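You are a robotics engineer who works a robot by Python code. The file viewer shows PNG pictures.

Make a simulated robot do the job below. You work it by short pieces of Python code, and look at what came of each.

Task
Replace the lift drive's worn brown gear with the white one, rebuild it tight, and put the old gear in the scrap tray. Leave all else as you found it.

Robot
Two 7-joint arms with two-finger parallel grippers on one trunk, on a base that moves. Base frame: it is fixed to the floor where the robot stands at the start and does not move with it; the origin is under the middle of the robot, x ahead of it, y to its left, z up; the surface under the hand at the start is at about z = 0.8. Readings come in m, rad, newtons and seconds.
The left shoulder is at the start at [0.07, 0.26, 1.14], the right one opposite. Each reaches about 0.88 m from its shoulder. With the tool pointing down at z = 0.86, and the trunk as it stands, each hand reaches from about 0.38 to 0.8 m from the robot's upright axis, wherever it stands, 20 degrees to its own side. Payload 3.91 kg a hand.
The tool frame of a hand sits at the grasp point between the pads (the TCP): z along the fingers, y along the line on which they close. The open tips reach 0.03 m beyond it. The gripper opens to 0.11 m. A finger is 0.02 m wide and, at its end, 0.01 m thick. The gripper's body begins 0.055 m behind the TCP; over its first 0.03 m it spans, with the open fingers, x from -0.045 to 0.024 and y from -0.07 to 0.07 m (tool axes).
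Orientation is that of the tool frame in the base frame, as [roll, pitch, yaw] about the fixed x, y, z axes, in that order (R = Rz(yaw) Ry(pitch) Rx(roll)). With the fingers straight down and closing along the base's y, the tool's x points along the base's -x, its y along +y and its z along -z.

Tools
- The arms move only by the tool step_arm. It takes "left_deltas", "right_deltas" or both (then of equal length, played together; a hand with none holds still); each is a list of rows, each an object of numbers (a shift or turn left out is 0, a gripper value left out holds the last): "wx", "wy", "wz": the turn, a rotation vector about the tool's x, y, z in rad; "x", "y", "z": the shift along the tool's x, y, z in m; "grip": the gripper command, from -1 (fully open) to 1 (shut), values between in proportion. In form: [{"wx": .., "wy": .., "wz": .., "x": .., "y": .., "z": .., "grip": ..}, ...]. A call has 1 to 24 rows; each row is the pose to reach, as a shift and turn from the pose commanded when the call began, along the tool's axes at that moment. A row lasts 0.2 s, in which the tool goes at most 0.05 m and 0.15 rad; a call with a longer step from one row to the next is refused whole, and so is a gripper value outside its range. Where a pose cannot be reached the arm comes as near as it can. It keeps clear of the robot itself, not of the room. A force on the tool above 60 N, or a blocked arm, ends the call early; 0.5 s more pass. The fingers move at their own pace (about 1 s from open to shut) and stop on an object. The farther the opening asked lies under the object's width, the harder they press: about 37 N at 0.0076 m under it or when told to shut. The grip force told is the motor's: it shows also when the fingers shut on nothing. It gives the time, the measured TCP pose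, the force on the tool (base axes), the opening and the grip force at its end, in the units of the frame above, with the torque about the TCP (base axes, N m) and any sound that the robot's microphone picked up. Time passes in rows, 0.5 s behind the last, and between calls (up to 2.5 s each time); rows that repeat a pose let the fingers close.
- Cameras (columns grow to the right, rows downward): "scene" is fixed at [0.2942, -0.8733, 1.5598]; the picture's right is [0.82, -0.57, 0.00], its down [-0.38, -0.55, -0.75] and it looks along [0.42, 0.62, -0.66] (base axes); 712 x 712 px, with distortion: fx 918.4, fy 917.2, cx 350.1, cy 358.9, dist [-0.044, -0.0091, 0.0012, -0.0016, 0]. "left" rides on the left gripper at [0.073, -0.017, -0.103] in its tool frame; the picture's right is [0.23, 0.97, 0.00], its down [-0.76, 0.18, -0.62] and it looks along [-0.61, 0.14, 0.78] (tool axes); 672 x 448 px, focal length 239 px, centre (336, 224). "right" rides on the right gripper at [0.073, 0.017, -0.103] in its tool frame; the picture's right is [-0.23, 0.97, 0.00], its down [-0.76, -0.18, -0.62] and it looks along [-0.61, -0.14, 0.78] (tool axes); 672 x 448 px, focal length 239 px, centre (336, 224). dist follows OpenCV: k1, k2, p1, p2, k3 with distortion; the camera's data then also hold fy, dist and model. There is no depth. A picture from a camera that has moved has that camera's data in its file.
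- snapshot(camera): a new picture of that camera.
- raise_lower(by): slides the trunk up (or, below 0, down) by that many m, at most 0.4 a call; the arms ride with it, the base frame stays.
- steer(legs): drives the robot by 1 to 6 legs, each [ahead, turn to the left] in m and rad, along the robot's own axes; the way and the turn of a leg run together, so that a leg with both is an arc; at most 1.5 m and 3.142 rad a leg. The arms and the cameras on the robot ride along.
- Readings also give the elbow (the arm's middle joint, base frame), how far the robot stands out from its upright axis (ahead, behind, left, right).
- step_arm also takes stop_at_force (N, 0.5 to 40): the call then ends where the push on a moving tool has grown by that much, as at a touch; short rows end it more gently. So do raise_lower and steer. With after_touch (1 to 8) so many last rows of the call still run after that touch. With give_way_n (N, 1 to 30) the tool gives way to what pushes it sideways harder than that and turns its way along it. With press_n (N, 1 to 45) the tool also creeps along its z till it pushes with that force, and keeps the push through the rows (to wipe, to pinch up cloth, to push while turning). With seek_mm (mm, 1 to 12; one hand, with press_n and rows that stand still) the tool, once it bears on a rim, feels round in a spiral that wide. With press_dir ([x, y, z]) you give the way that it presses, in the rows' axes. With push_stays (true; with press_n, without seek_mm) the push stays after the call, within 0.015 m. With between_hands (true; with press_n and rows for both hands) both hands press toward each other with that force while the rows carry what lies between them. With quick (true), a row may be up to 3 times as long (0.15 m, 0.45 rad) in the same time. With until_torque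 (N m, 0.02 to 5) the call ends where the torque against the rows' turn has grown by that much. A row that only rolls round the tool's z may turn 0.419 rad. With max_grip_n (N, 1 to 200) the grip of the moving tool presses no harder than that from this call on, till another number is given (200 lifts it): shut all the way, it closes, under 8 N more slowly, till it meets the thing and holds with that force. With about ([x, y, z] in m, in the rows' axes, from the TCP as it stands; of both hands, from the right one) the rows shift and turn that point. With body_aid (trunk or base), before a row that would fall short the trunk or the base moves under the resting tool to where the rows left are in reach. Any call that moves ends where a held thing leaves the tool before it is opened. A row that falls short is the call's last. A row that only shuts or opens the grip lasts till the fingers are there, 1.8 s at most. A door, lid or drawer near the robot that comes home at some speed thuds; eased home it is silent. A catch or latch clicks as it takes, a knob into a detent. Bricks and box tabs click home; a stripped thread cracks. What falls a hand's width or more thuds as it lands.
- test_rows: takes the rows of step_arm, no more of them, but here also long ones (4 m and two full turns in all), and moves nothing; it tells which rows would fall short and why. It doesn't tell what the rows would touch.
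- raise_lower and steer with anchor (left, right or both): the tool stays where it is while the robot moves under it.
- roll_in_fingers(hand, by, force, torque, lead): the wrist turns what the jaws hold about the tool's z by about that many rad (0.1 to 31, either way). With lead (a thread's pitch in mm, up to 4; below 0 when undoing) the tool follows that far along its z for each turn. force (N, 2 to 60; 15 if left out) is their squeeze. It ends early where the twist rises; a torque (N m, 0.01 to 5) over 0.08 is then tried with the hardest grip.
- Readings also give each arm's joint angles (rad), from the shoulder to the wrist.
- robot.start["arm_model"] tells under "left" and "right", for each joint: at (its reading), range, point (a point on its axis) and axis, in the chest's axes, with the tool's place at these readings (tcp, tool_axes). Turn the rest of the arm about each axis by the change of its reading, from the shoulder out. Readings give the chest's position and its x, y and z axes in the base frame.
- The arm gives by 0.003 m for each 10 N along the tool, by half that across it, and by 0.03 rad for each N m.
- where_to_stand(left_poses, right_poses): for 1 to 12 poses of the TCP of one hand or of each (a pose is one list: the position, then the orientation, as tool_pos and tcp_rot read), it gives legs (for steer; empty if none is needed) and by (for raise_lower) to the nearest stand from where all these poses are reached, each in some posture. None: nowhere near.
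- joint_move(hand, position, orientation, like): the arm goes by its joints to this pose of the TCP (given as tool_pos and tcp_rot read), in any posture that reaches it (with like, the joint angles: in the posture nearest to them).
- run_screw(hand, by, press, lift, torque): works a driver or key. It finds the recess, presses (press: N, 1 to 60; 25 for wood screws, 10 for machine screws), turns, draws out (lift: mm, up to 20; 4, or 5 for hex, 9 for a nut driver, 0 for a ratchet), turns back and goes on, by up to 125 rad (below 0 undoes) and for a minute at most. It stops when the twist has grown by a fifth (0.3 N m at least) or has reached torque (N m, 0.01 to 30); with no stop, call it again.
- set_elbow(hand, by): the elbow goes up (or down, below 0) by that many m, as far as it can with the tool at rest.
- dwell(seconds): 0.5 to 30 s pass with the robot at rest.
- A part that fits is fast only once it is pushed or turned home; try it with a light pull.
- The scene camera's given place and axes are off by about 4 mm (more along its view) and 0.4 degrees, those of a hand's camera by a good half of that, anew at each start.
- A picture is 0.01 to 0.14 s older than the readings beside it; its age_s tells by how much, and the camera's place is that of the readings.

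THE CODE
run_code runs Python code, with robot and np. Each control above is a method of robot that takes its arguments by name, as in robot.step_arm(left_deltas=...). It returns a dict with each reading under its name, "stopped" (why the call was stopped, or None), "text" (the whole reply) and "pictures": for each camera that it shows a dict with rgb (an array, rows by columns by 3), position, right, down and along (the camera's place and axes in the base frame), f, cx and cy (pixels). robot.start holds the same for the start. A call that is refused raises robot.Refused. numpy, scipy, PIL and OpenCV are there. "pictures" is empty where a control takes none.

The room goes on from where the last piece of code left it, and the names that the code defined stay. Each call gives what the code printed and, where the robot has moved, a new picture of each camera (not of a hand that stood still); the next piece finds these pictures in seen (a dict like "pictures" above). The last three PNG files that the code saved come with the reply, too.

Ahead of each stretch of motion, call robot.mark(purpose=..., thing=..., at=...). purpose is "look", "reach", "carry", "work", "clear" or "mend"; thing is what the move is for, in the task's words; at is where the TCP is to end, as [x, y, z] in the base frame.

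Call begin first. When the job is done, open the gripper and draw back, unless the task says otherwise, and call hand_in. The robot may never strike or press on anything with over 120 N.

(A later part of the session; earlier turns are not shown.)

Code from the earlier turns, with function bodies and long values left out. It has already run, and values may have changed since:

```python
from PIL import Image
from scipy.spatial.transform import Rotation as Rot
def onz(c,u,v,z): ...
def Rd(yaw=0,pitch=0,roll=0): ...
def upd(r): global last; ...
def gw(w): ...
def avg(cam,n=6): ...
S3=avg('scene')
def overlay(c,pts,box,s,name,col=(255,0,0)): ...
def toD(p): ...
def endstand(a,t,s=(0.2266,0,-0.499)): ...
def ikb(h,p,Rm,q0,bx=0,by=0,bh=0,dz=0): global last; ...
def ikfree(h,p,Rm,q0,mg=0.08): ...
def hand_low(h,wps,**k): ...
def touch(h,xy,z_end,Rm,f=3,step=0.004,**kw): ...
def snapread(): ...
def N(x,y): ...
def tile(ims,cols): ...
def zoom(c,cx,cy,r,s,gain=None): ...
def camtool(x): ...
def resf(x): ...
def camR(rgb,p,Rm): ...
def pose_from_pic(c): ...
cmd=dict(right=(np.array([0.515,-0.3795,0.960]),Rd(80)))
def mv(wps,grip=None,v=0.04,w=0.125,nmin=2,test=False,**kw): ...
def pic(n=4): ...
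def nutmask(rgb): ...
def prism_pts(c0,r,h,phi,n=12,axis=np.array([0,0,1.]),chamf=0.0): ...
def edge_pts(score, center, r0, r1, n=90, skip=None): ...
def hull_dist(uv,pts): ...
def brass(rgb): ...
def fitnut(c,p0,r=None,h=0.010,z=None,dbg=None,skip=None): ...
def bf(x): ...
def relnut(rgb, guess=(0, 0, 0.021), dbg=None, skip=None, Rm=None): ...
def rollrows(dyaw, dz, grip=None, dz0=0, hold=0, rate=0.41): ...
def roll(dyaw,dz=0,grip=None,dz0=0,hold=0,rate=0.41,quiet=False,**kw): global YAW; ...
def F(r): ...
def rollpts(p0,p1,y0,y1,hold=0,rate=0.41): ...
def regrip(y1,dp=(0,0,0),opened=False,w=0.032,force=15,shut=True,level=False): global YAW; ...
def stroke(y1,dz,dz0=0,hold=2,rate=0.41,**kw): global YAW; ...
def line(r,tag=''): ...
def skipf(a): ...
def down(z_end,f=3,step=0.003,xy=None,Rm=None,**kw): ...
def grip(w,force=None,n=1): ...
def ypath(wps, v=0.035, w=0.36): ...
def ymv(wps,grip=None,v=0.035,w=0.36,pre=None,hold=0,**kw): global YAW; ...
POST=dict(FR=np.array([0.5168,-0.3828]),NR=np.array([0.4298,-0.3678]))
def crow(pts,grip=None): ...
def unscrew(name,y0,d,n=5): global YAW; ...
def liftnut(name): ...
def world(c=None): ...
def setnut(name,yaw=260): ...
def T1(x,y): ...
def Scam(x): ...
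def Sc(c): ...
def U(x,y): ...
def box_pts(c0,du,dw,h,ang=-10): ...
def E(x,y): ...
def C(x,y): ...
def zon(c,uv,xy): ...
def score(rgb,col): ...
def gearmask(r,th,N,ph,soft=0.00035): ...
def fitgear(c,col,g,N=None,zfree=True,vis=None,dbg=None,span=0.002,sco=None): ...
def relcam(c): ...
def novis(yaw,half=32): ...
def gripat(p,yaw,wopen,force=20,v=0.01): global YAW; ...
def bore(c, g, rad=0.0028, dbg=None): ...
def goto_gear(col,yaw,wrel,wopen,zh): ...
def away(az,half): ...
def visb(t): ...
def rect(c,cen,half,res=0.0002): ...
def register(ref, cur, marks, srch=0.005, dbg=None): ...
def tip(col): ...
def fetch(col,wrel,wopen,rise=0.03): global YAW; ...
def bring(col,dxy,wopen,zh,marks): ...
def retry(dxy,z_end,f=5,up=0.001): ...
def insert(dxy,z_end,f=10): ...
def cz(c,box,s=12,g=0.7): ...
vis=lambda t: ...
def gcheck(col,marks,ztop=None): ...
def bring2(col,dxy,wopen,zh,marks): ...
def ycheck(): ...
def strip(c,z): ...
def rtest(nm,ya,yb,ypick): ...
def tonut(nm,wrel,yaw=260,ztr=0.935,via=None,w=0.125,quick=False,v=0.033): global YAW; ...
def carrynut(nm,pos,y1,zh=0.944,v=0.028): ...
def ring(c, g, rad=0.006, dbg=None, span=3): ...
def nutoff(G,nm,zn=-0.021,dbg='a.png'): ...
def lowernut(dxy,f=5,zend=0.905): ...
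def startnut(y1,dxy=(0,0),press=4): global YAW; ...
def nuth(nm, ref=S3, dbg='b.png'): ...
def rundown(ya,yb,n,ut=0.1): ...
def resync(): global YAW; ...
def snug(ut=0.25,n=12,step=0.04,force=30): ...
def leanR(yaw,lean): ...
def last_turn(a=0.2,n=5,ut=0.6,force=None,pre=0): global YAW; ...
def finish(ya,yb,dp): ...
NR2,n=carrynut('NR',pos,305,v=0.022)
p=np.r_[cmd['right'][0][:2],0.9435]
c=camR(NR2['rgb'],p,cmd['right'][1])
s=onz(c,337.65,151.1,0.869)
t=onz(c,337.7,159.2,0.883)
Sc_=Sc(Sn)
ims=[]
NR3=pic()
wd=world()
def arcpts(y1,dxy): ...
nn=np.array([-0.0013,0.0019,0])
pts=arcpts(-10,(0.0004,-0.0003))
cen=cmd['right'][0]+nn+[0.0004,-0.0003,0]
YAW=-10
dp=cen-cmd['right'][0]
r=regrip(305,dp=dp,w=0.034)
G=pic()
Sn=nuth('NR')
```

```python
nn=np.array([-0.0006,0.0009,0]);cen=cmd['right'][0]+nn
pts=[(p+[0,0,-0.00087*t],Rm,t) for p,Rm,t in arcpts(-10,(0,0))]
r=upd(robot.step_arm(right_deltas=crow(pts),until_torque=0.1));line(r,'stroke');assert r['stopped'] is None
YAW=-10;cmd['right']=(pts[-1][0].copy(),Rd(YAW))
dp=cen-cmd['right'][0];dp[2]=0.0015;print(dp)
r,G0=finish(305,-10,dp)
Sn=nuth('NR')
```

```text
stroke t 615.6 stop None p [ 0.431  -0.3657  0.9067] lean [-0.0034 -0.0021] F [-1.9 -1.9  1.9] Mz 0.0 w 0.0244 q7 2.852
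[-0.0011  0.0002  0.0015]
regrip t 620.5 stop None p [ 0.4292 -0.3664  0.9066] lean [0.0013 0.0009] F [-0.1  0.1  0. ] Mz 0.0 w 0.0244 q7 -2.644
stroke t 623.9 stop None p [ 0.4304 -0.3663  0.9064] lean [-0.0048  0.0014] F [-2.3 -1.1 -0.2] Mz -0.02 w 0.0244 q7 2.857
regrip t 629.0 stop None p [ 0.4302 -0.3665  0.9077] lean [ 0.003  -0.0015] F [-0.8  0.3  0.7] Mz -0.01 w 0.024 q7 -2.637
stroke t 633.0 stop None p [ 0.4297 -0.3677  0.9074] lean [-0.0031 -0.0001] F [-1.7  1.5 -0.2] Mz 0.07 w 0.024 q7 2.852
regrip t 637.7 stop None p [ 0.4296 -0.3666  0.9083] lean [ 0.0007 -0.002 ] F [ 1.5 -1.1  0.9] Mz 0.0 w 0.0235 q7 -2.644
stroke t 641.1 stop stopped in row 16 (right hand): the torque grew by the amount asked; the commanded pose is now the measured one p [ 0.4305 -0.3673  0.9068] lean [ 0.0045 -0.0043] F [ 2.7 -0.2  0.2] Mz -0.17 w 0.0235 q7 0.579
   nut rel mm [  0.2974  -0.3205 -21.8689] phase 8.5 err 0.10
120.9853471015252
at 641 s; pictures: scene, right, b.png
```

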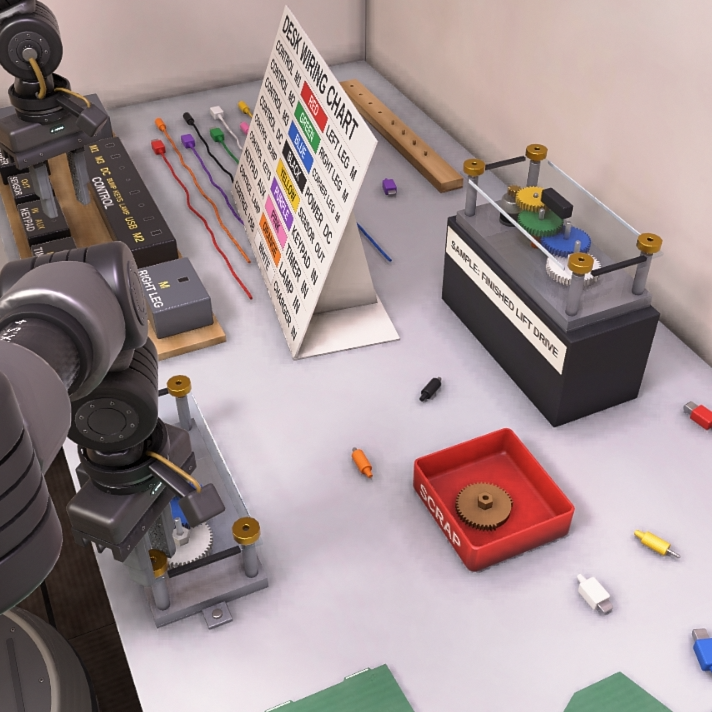

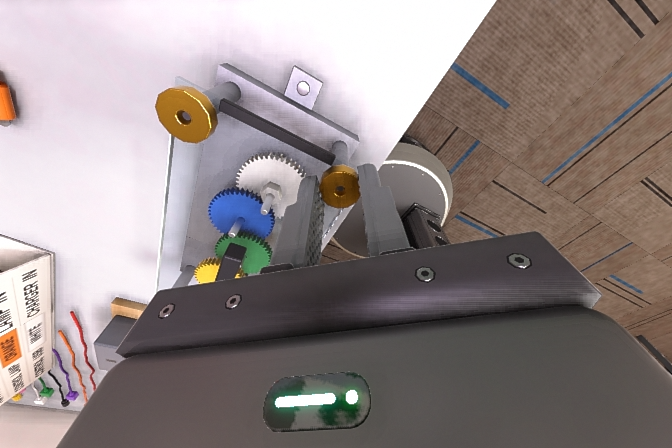

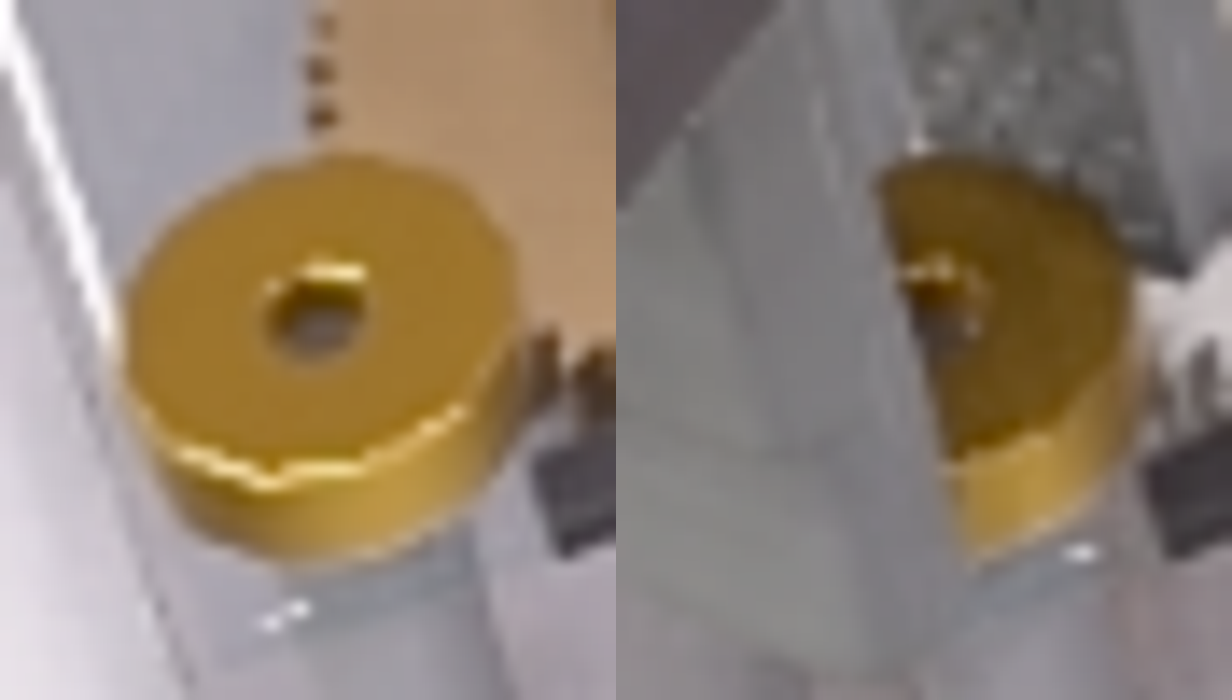

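```python
r,G1_=last_turn(0.25,5,ut=0.7)
```

```text
snug t 643.4 stop None p [ 0.4303 -0.3669  0.9068] lean [ 0.0024 -0.0055] F [ 2.26 -1.71  1.14] Mz 0.29 w 0.0235 q7 0.824
   yaw 106.7 M [0.01, 0.02, 0.29] gf 24.7 []
   nut rel mm [  0.2749  -0.6433 -22.027 ] phase 26.7 err 0.11
at 643 s; pictures: scene, right
```

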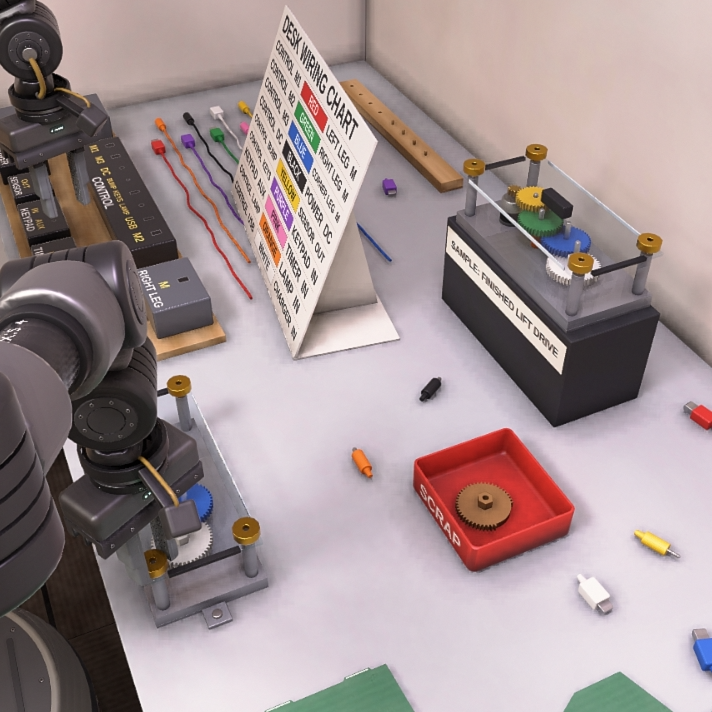

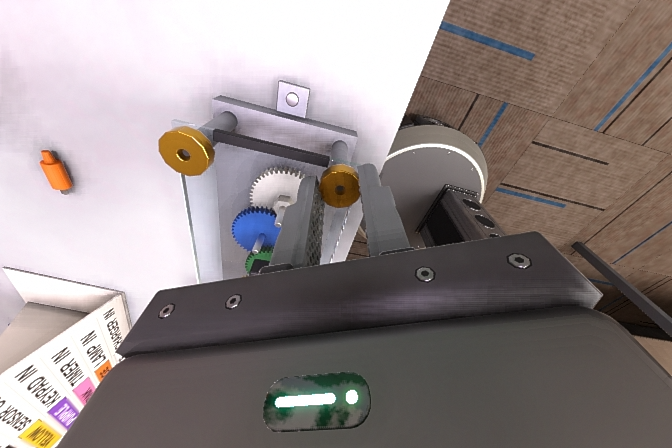

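```python
tgt=np.array([0.42,-0.27,1.05])
robot.mark(purpose='clear',thing='lift drive',at=[float(a) for a in tgt])
p=cmd['right'][0];y0=YAW
pts=ypath([(np.r_[p[:2],0.925],y0),(np.r_[p[:2],0.96],y0),(tgt,y0+25)],0.033,0.125);pts+=[pts[-1]]
rows=crow(pts)
for k,w in enumerate(rows): w['grip']=gw(0.04) if k<2 else -1
t=robot.test_rows(right_deltas=rows)['text'];print(t);assert t.startswith('every')
r=upd(robot.step_arm(right_deltas=[dict(grip=gw(0.04))]+rows,max_grip_n=200));line(r,'mv');assert r['stopped'] is None
cmd['right']=pts[-1][:2];YAW=y0+25
SF=avg('scene',10)
box=(70,360,290,640)
tile([cz(S3,box,4,0.9),cz(SF,box,4,0.9)],2).save('a.png')
tile([Image.fromarray(robot.start['pictures']['scene']['rgb']),Image.fromarray(SF['rgb'])],2).save('b.png')
```

```text
every row is in reach
mv t 646.8 stop None p [ 0.4187 -0.2691  1.049 ] lean [-0.0034 -0.0031] F [0.1 0.2 0. ] Mz -0.01 w 0.1092 q7 0.754
at 647 s; pictures: scene, right, a.png, b.png
```

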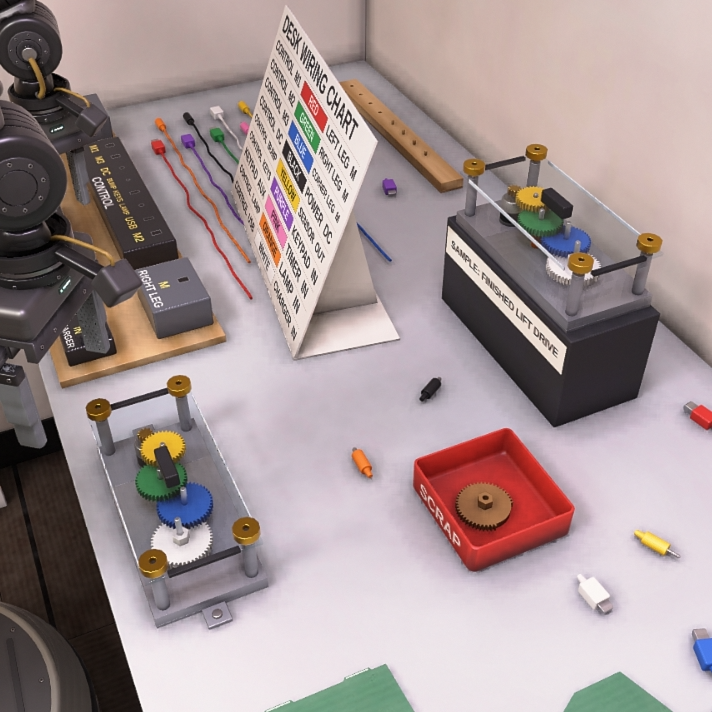

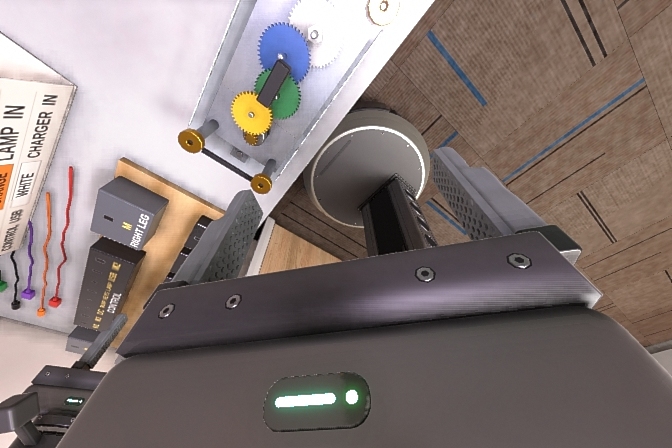

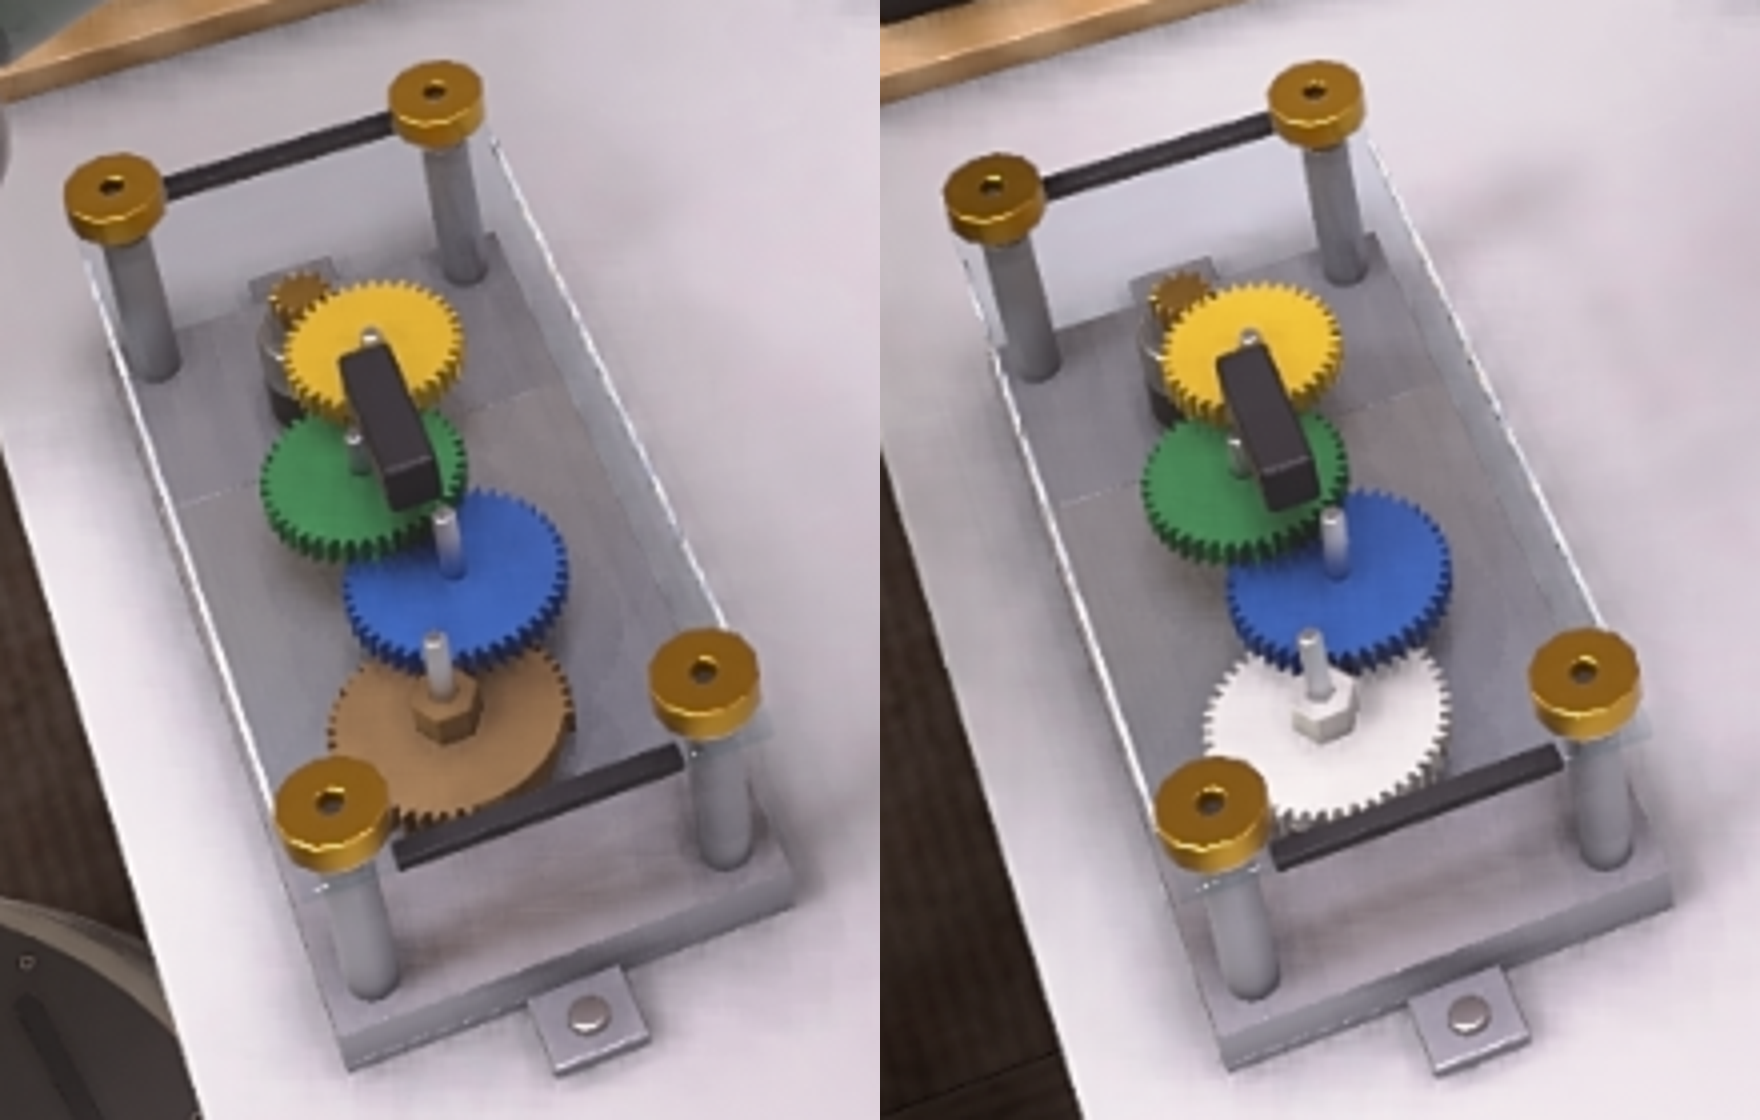

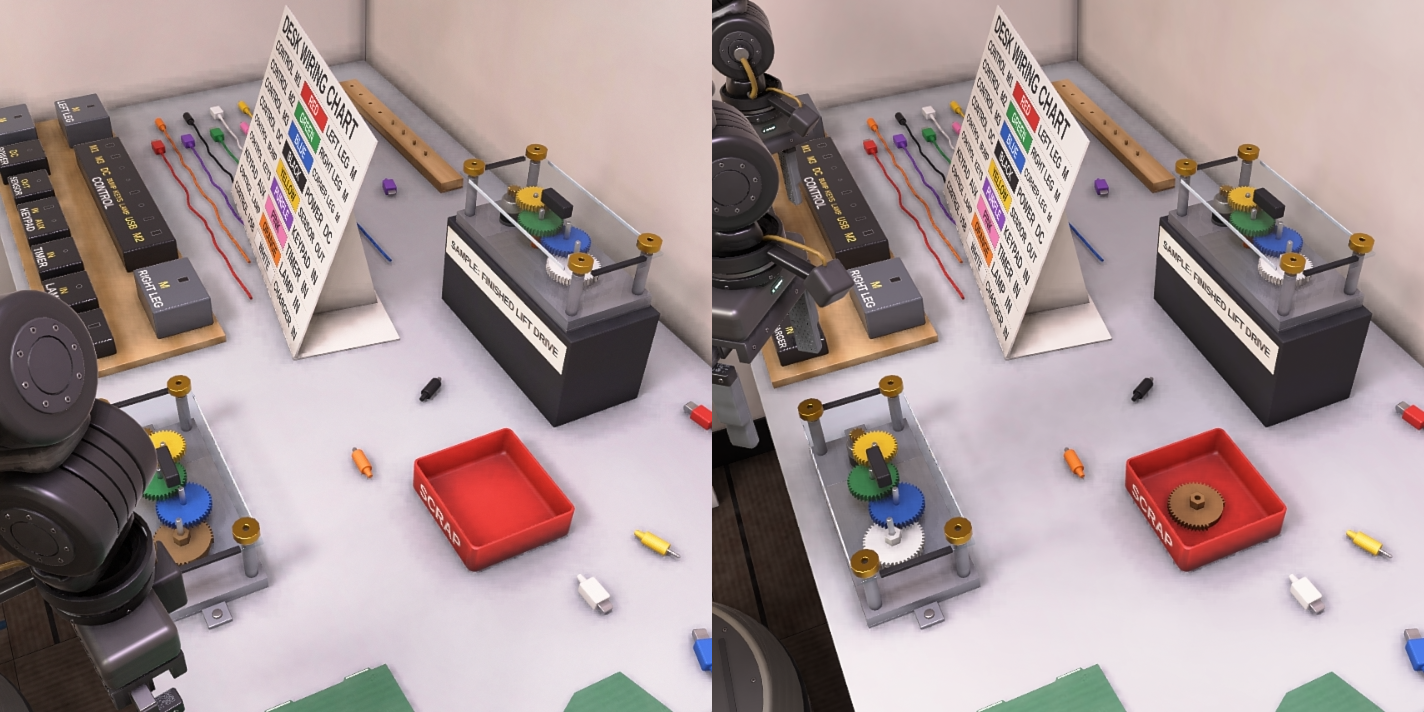

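Request:
hand_in()

```text
Handed in.
```

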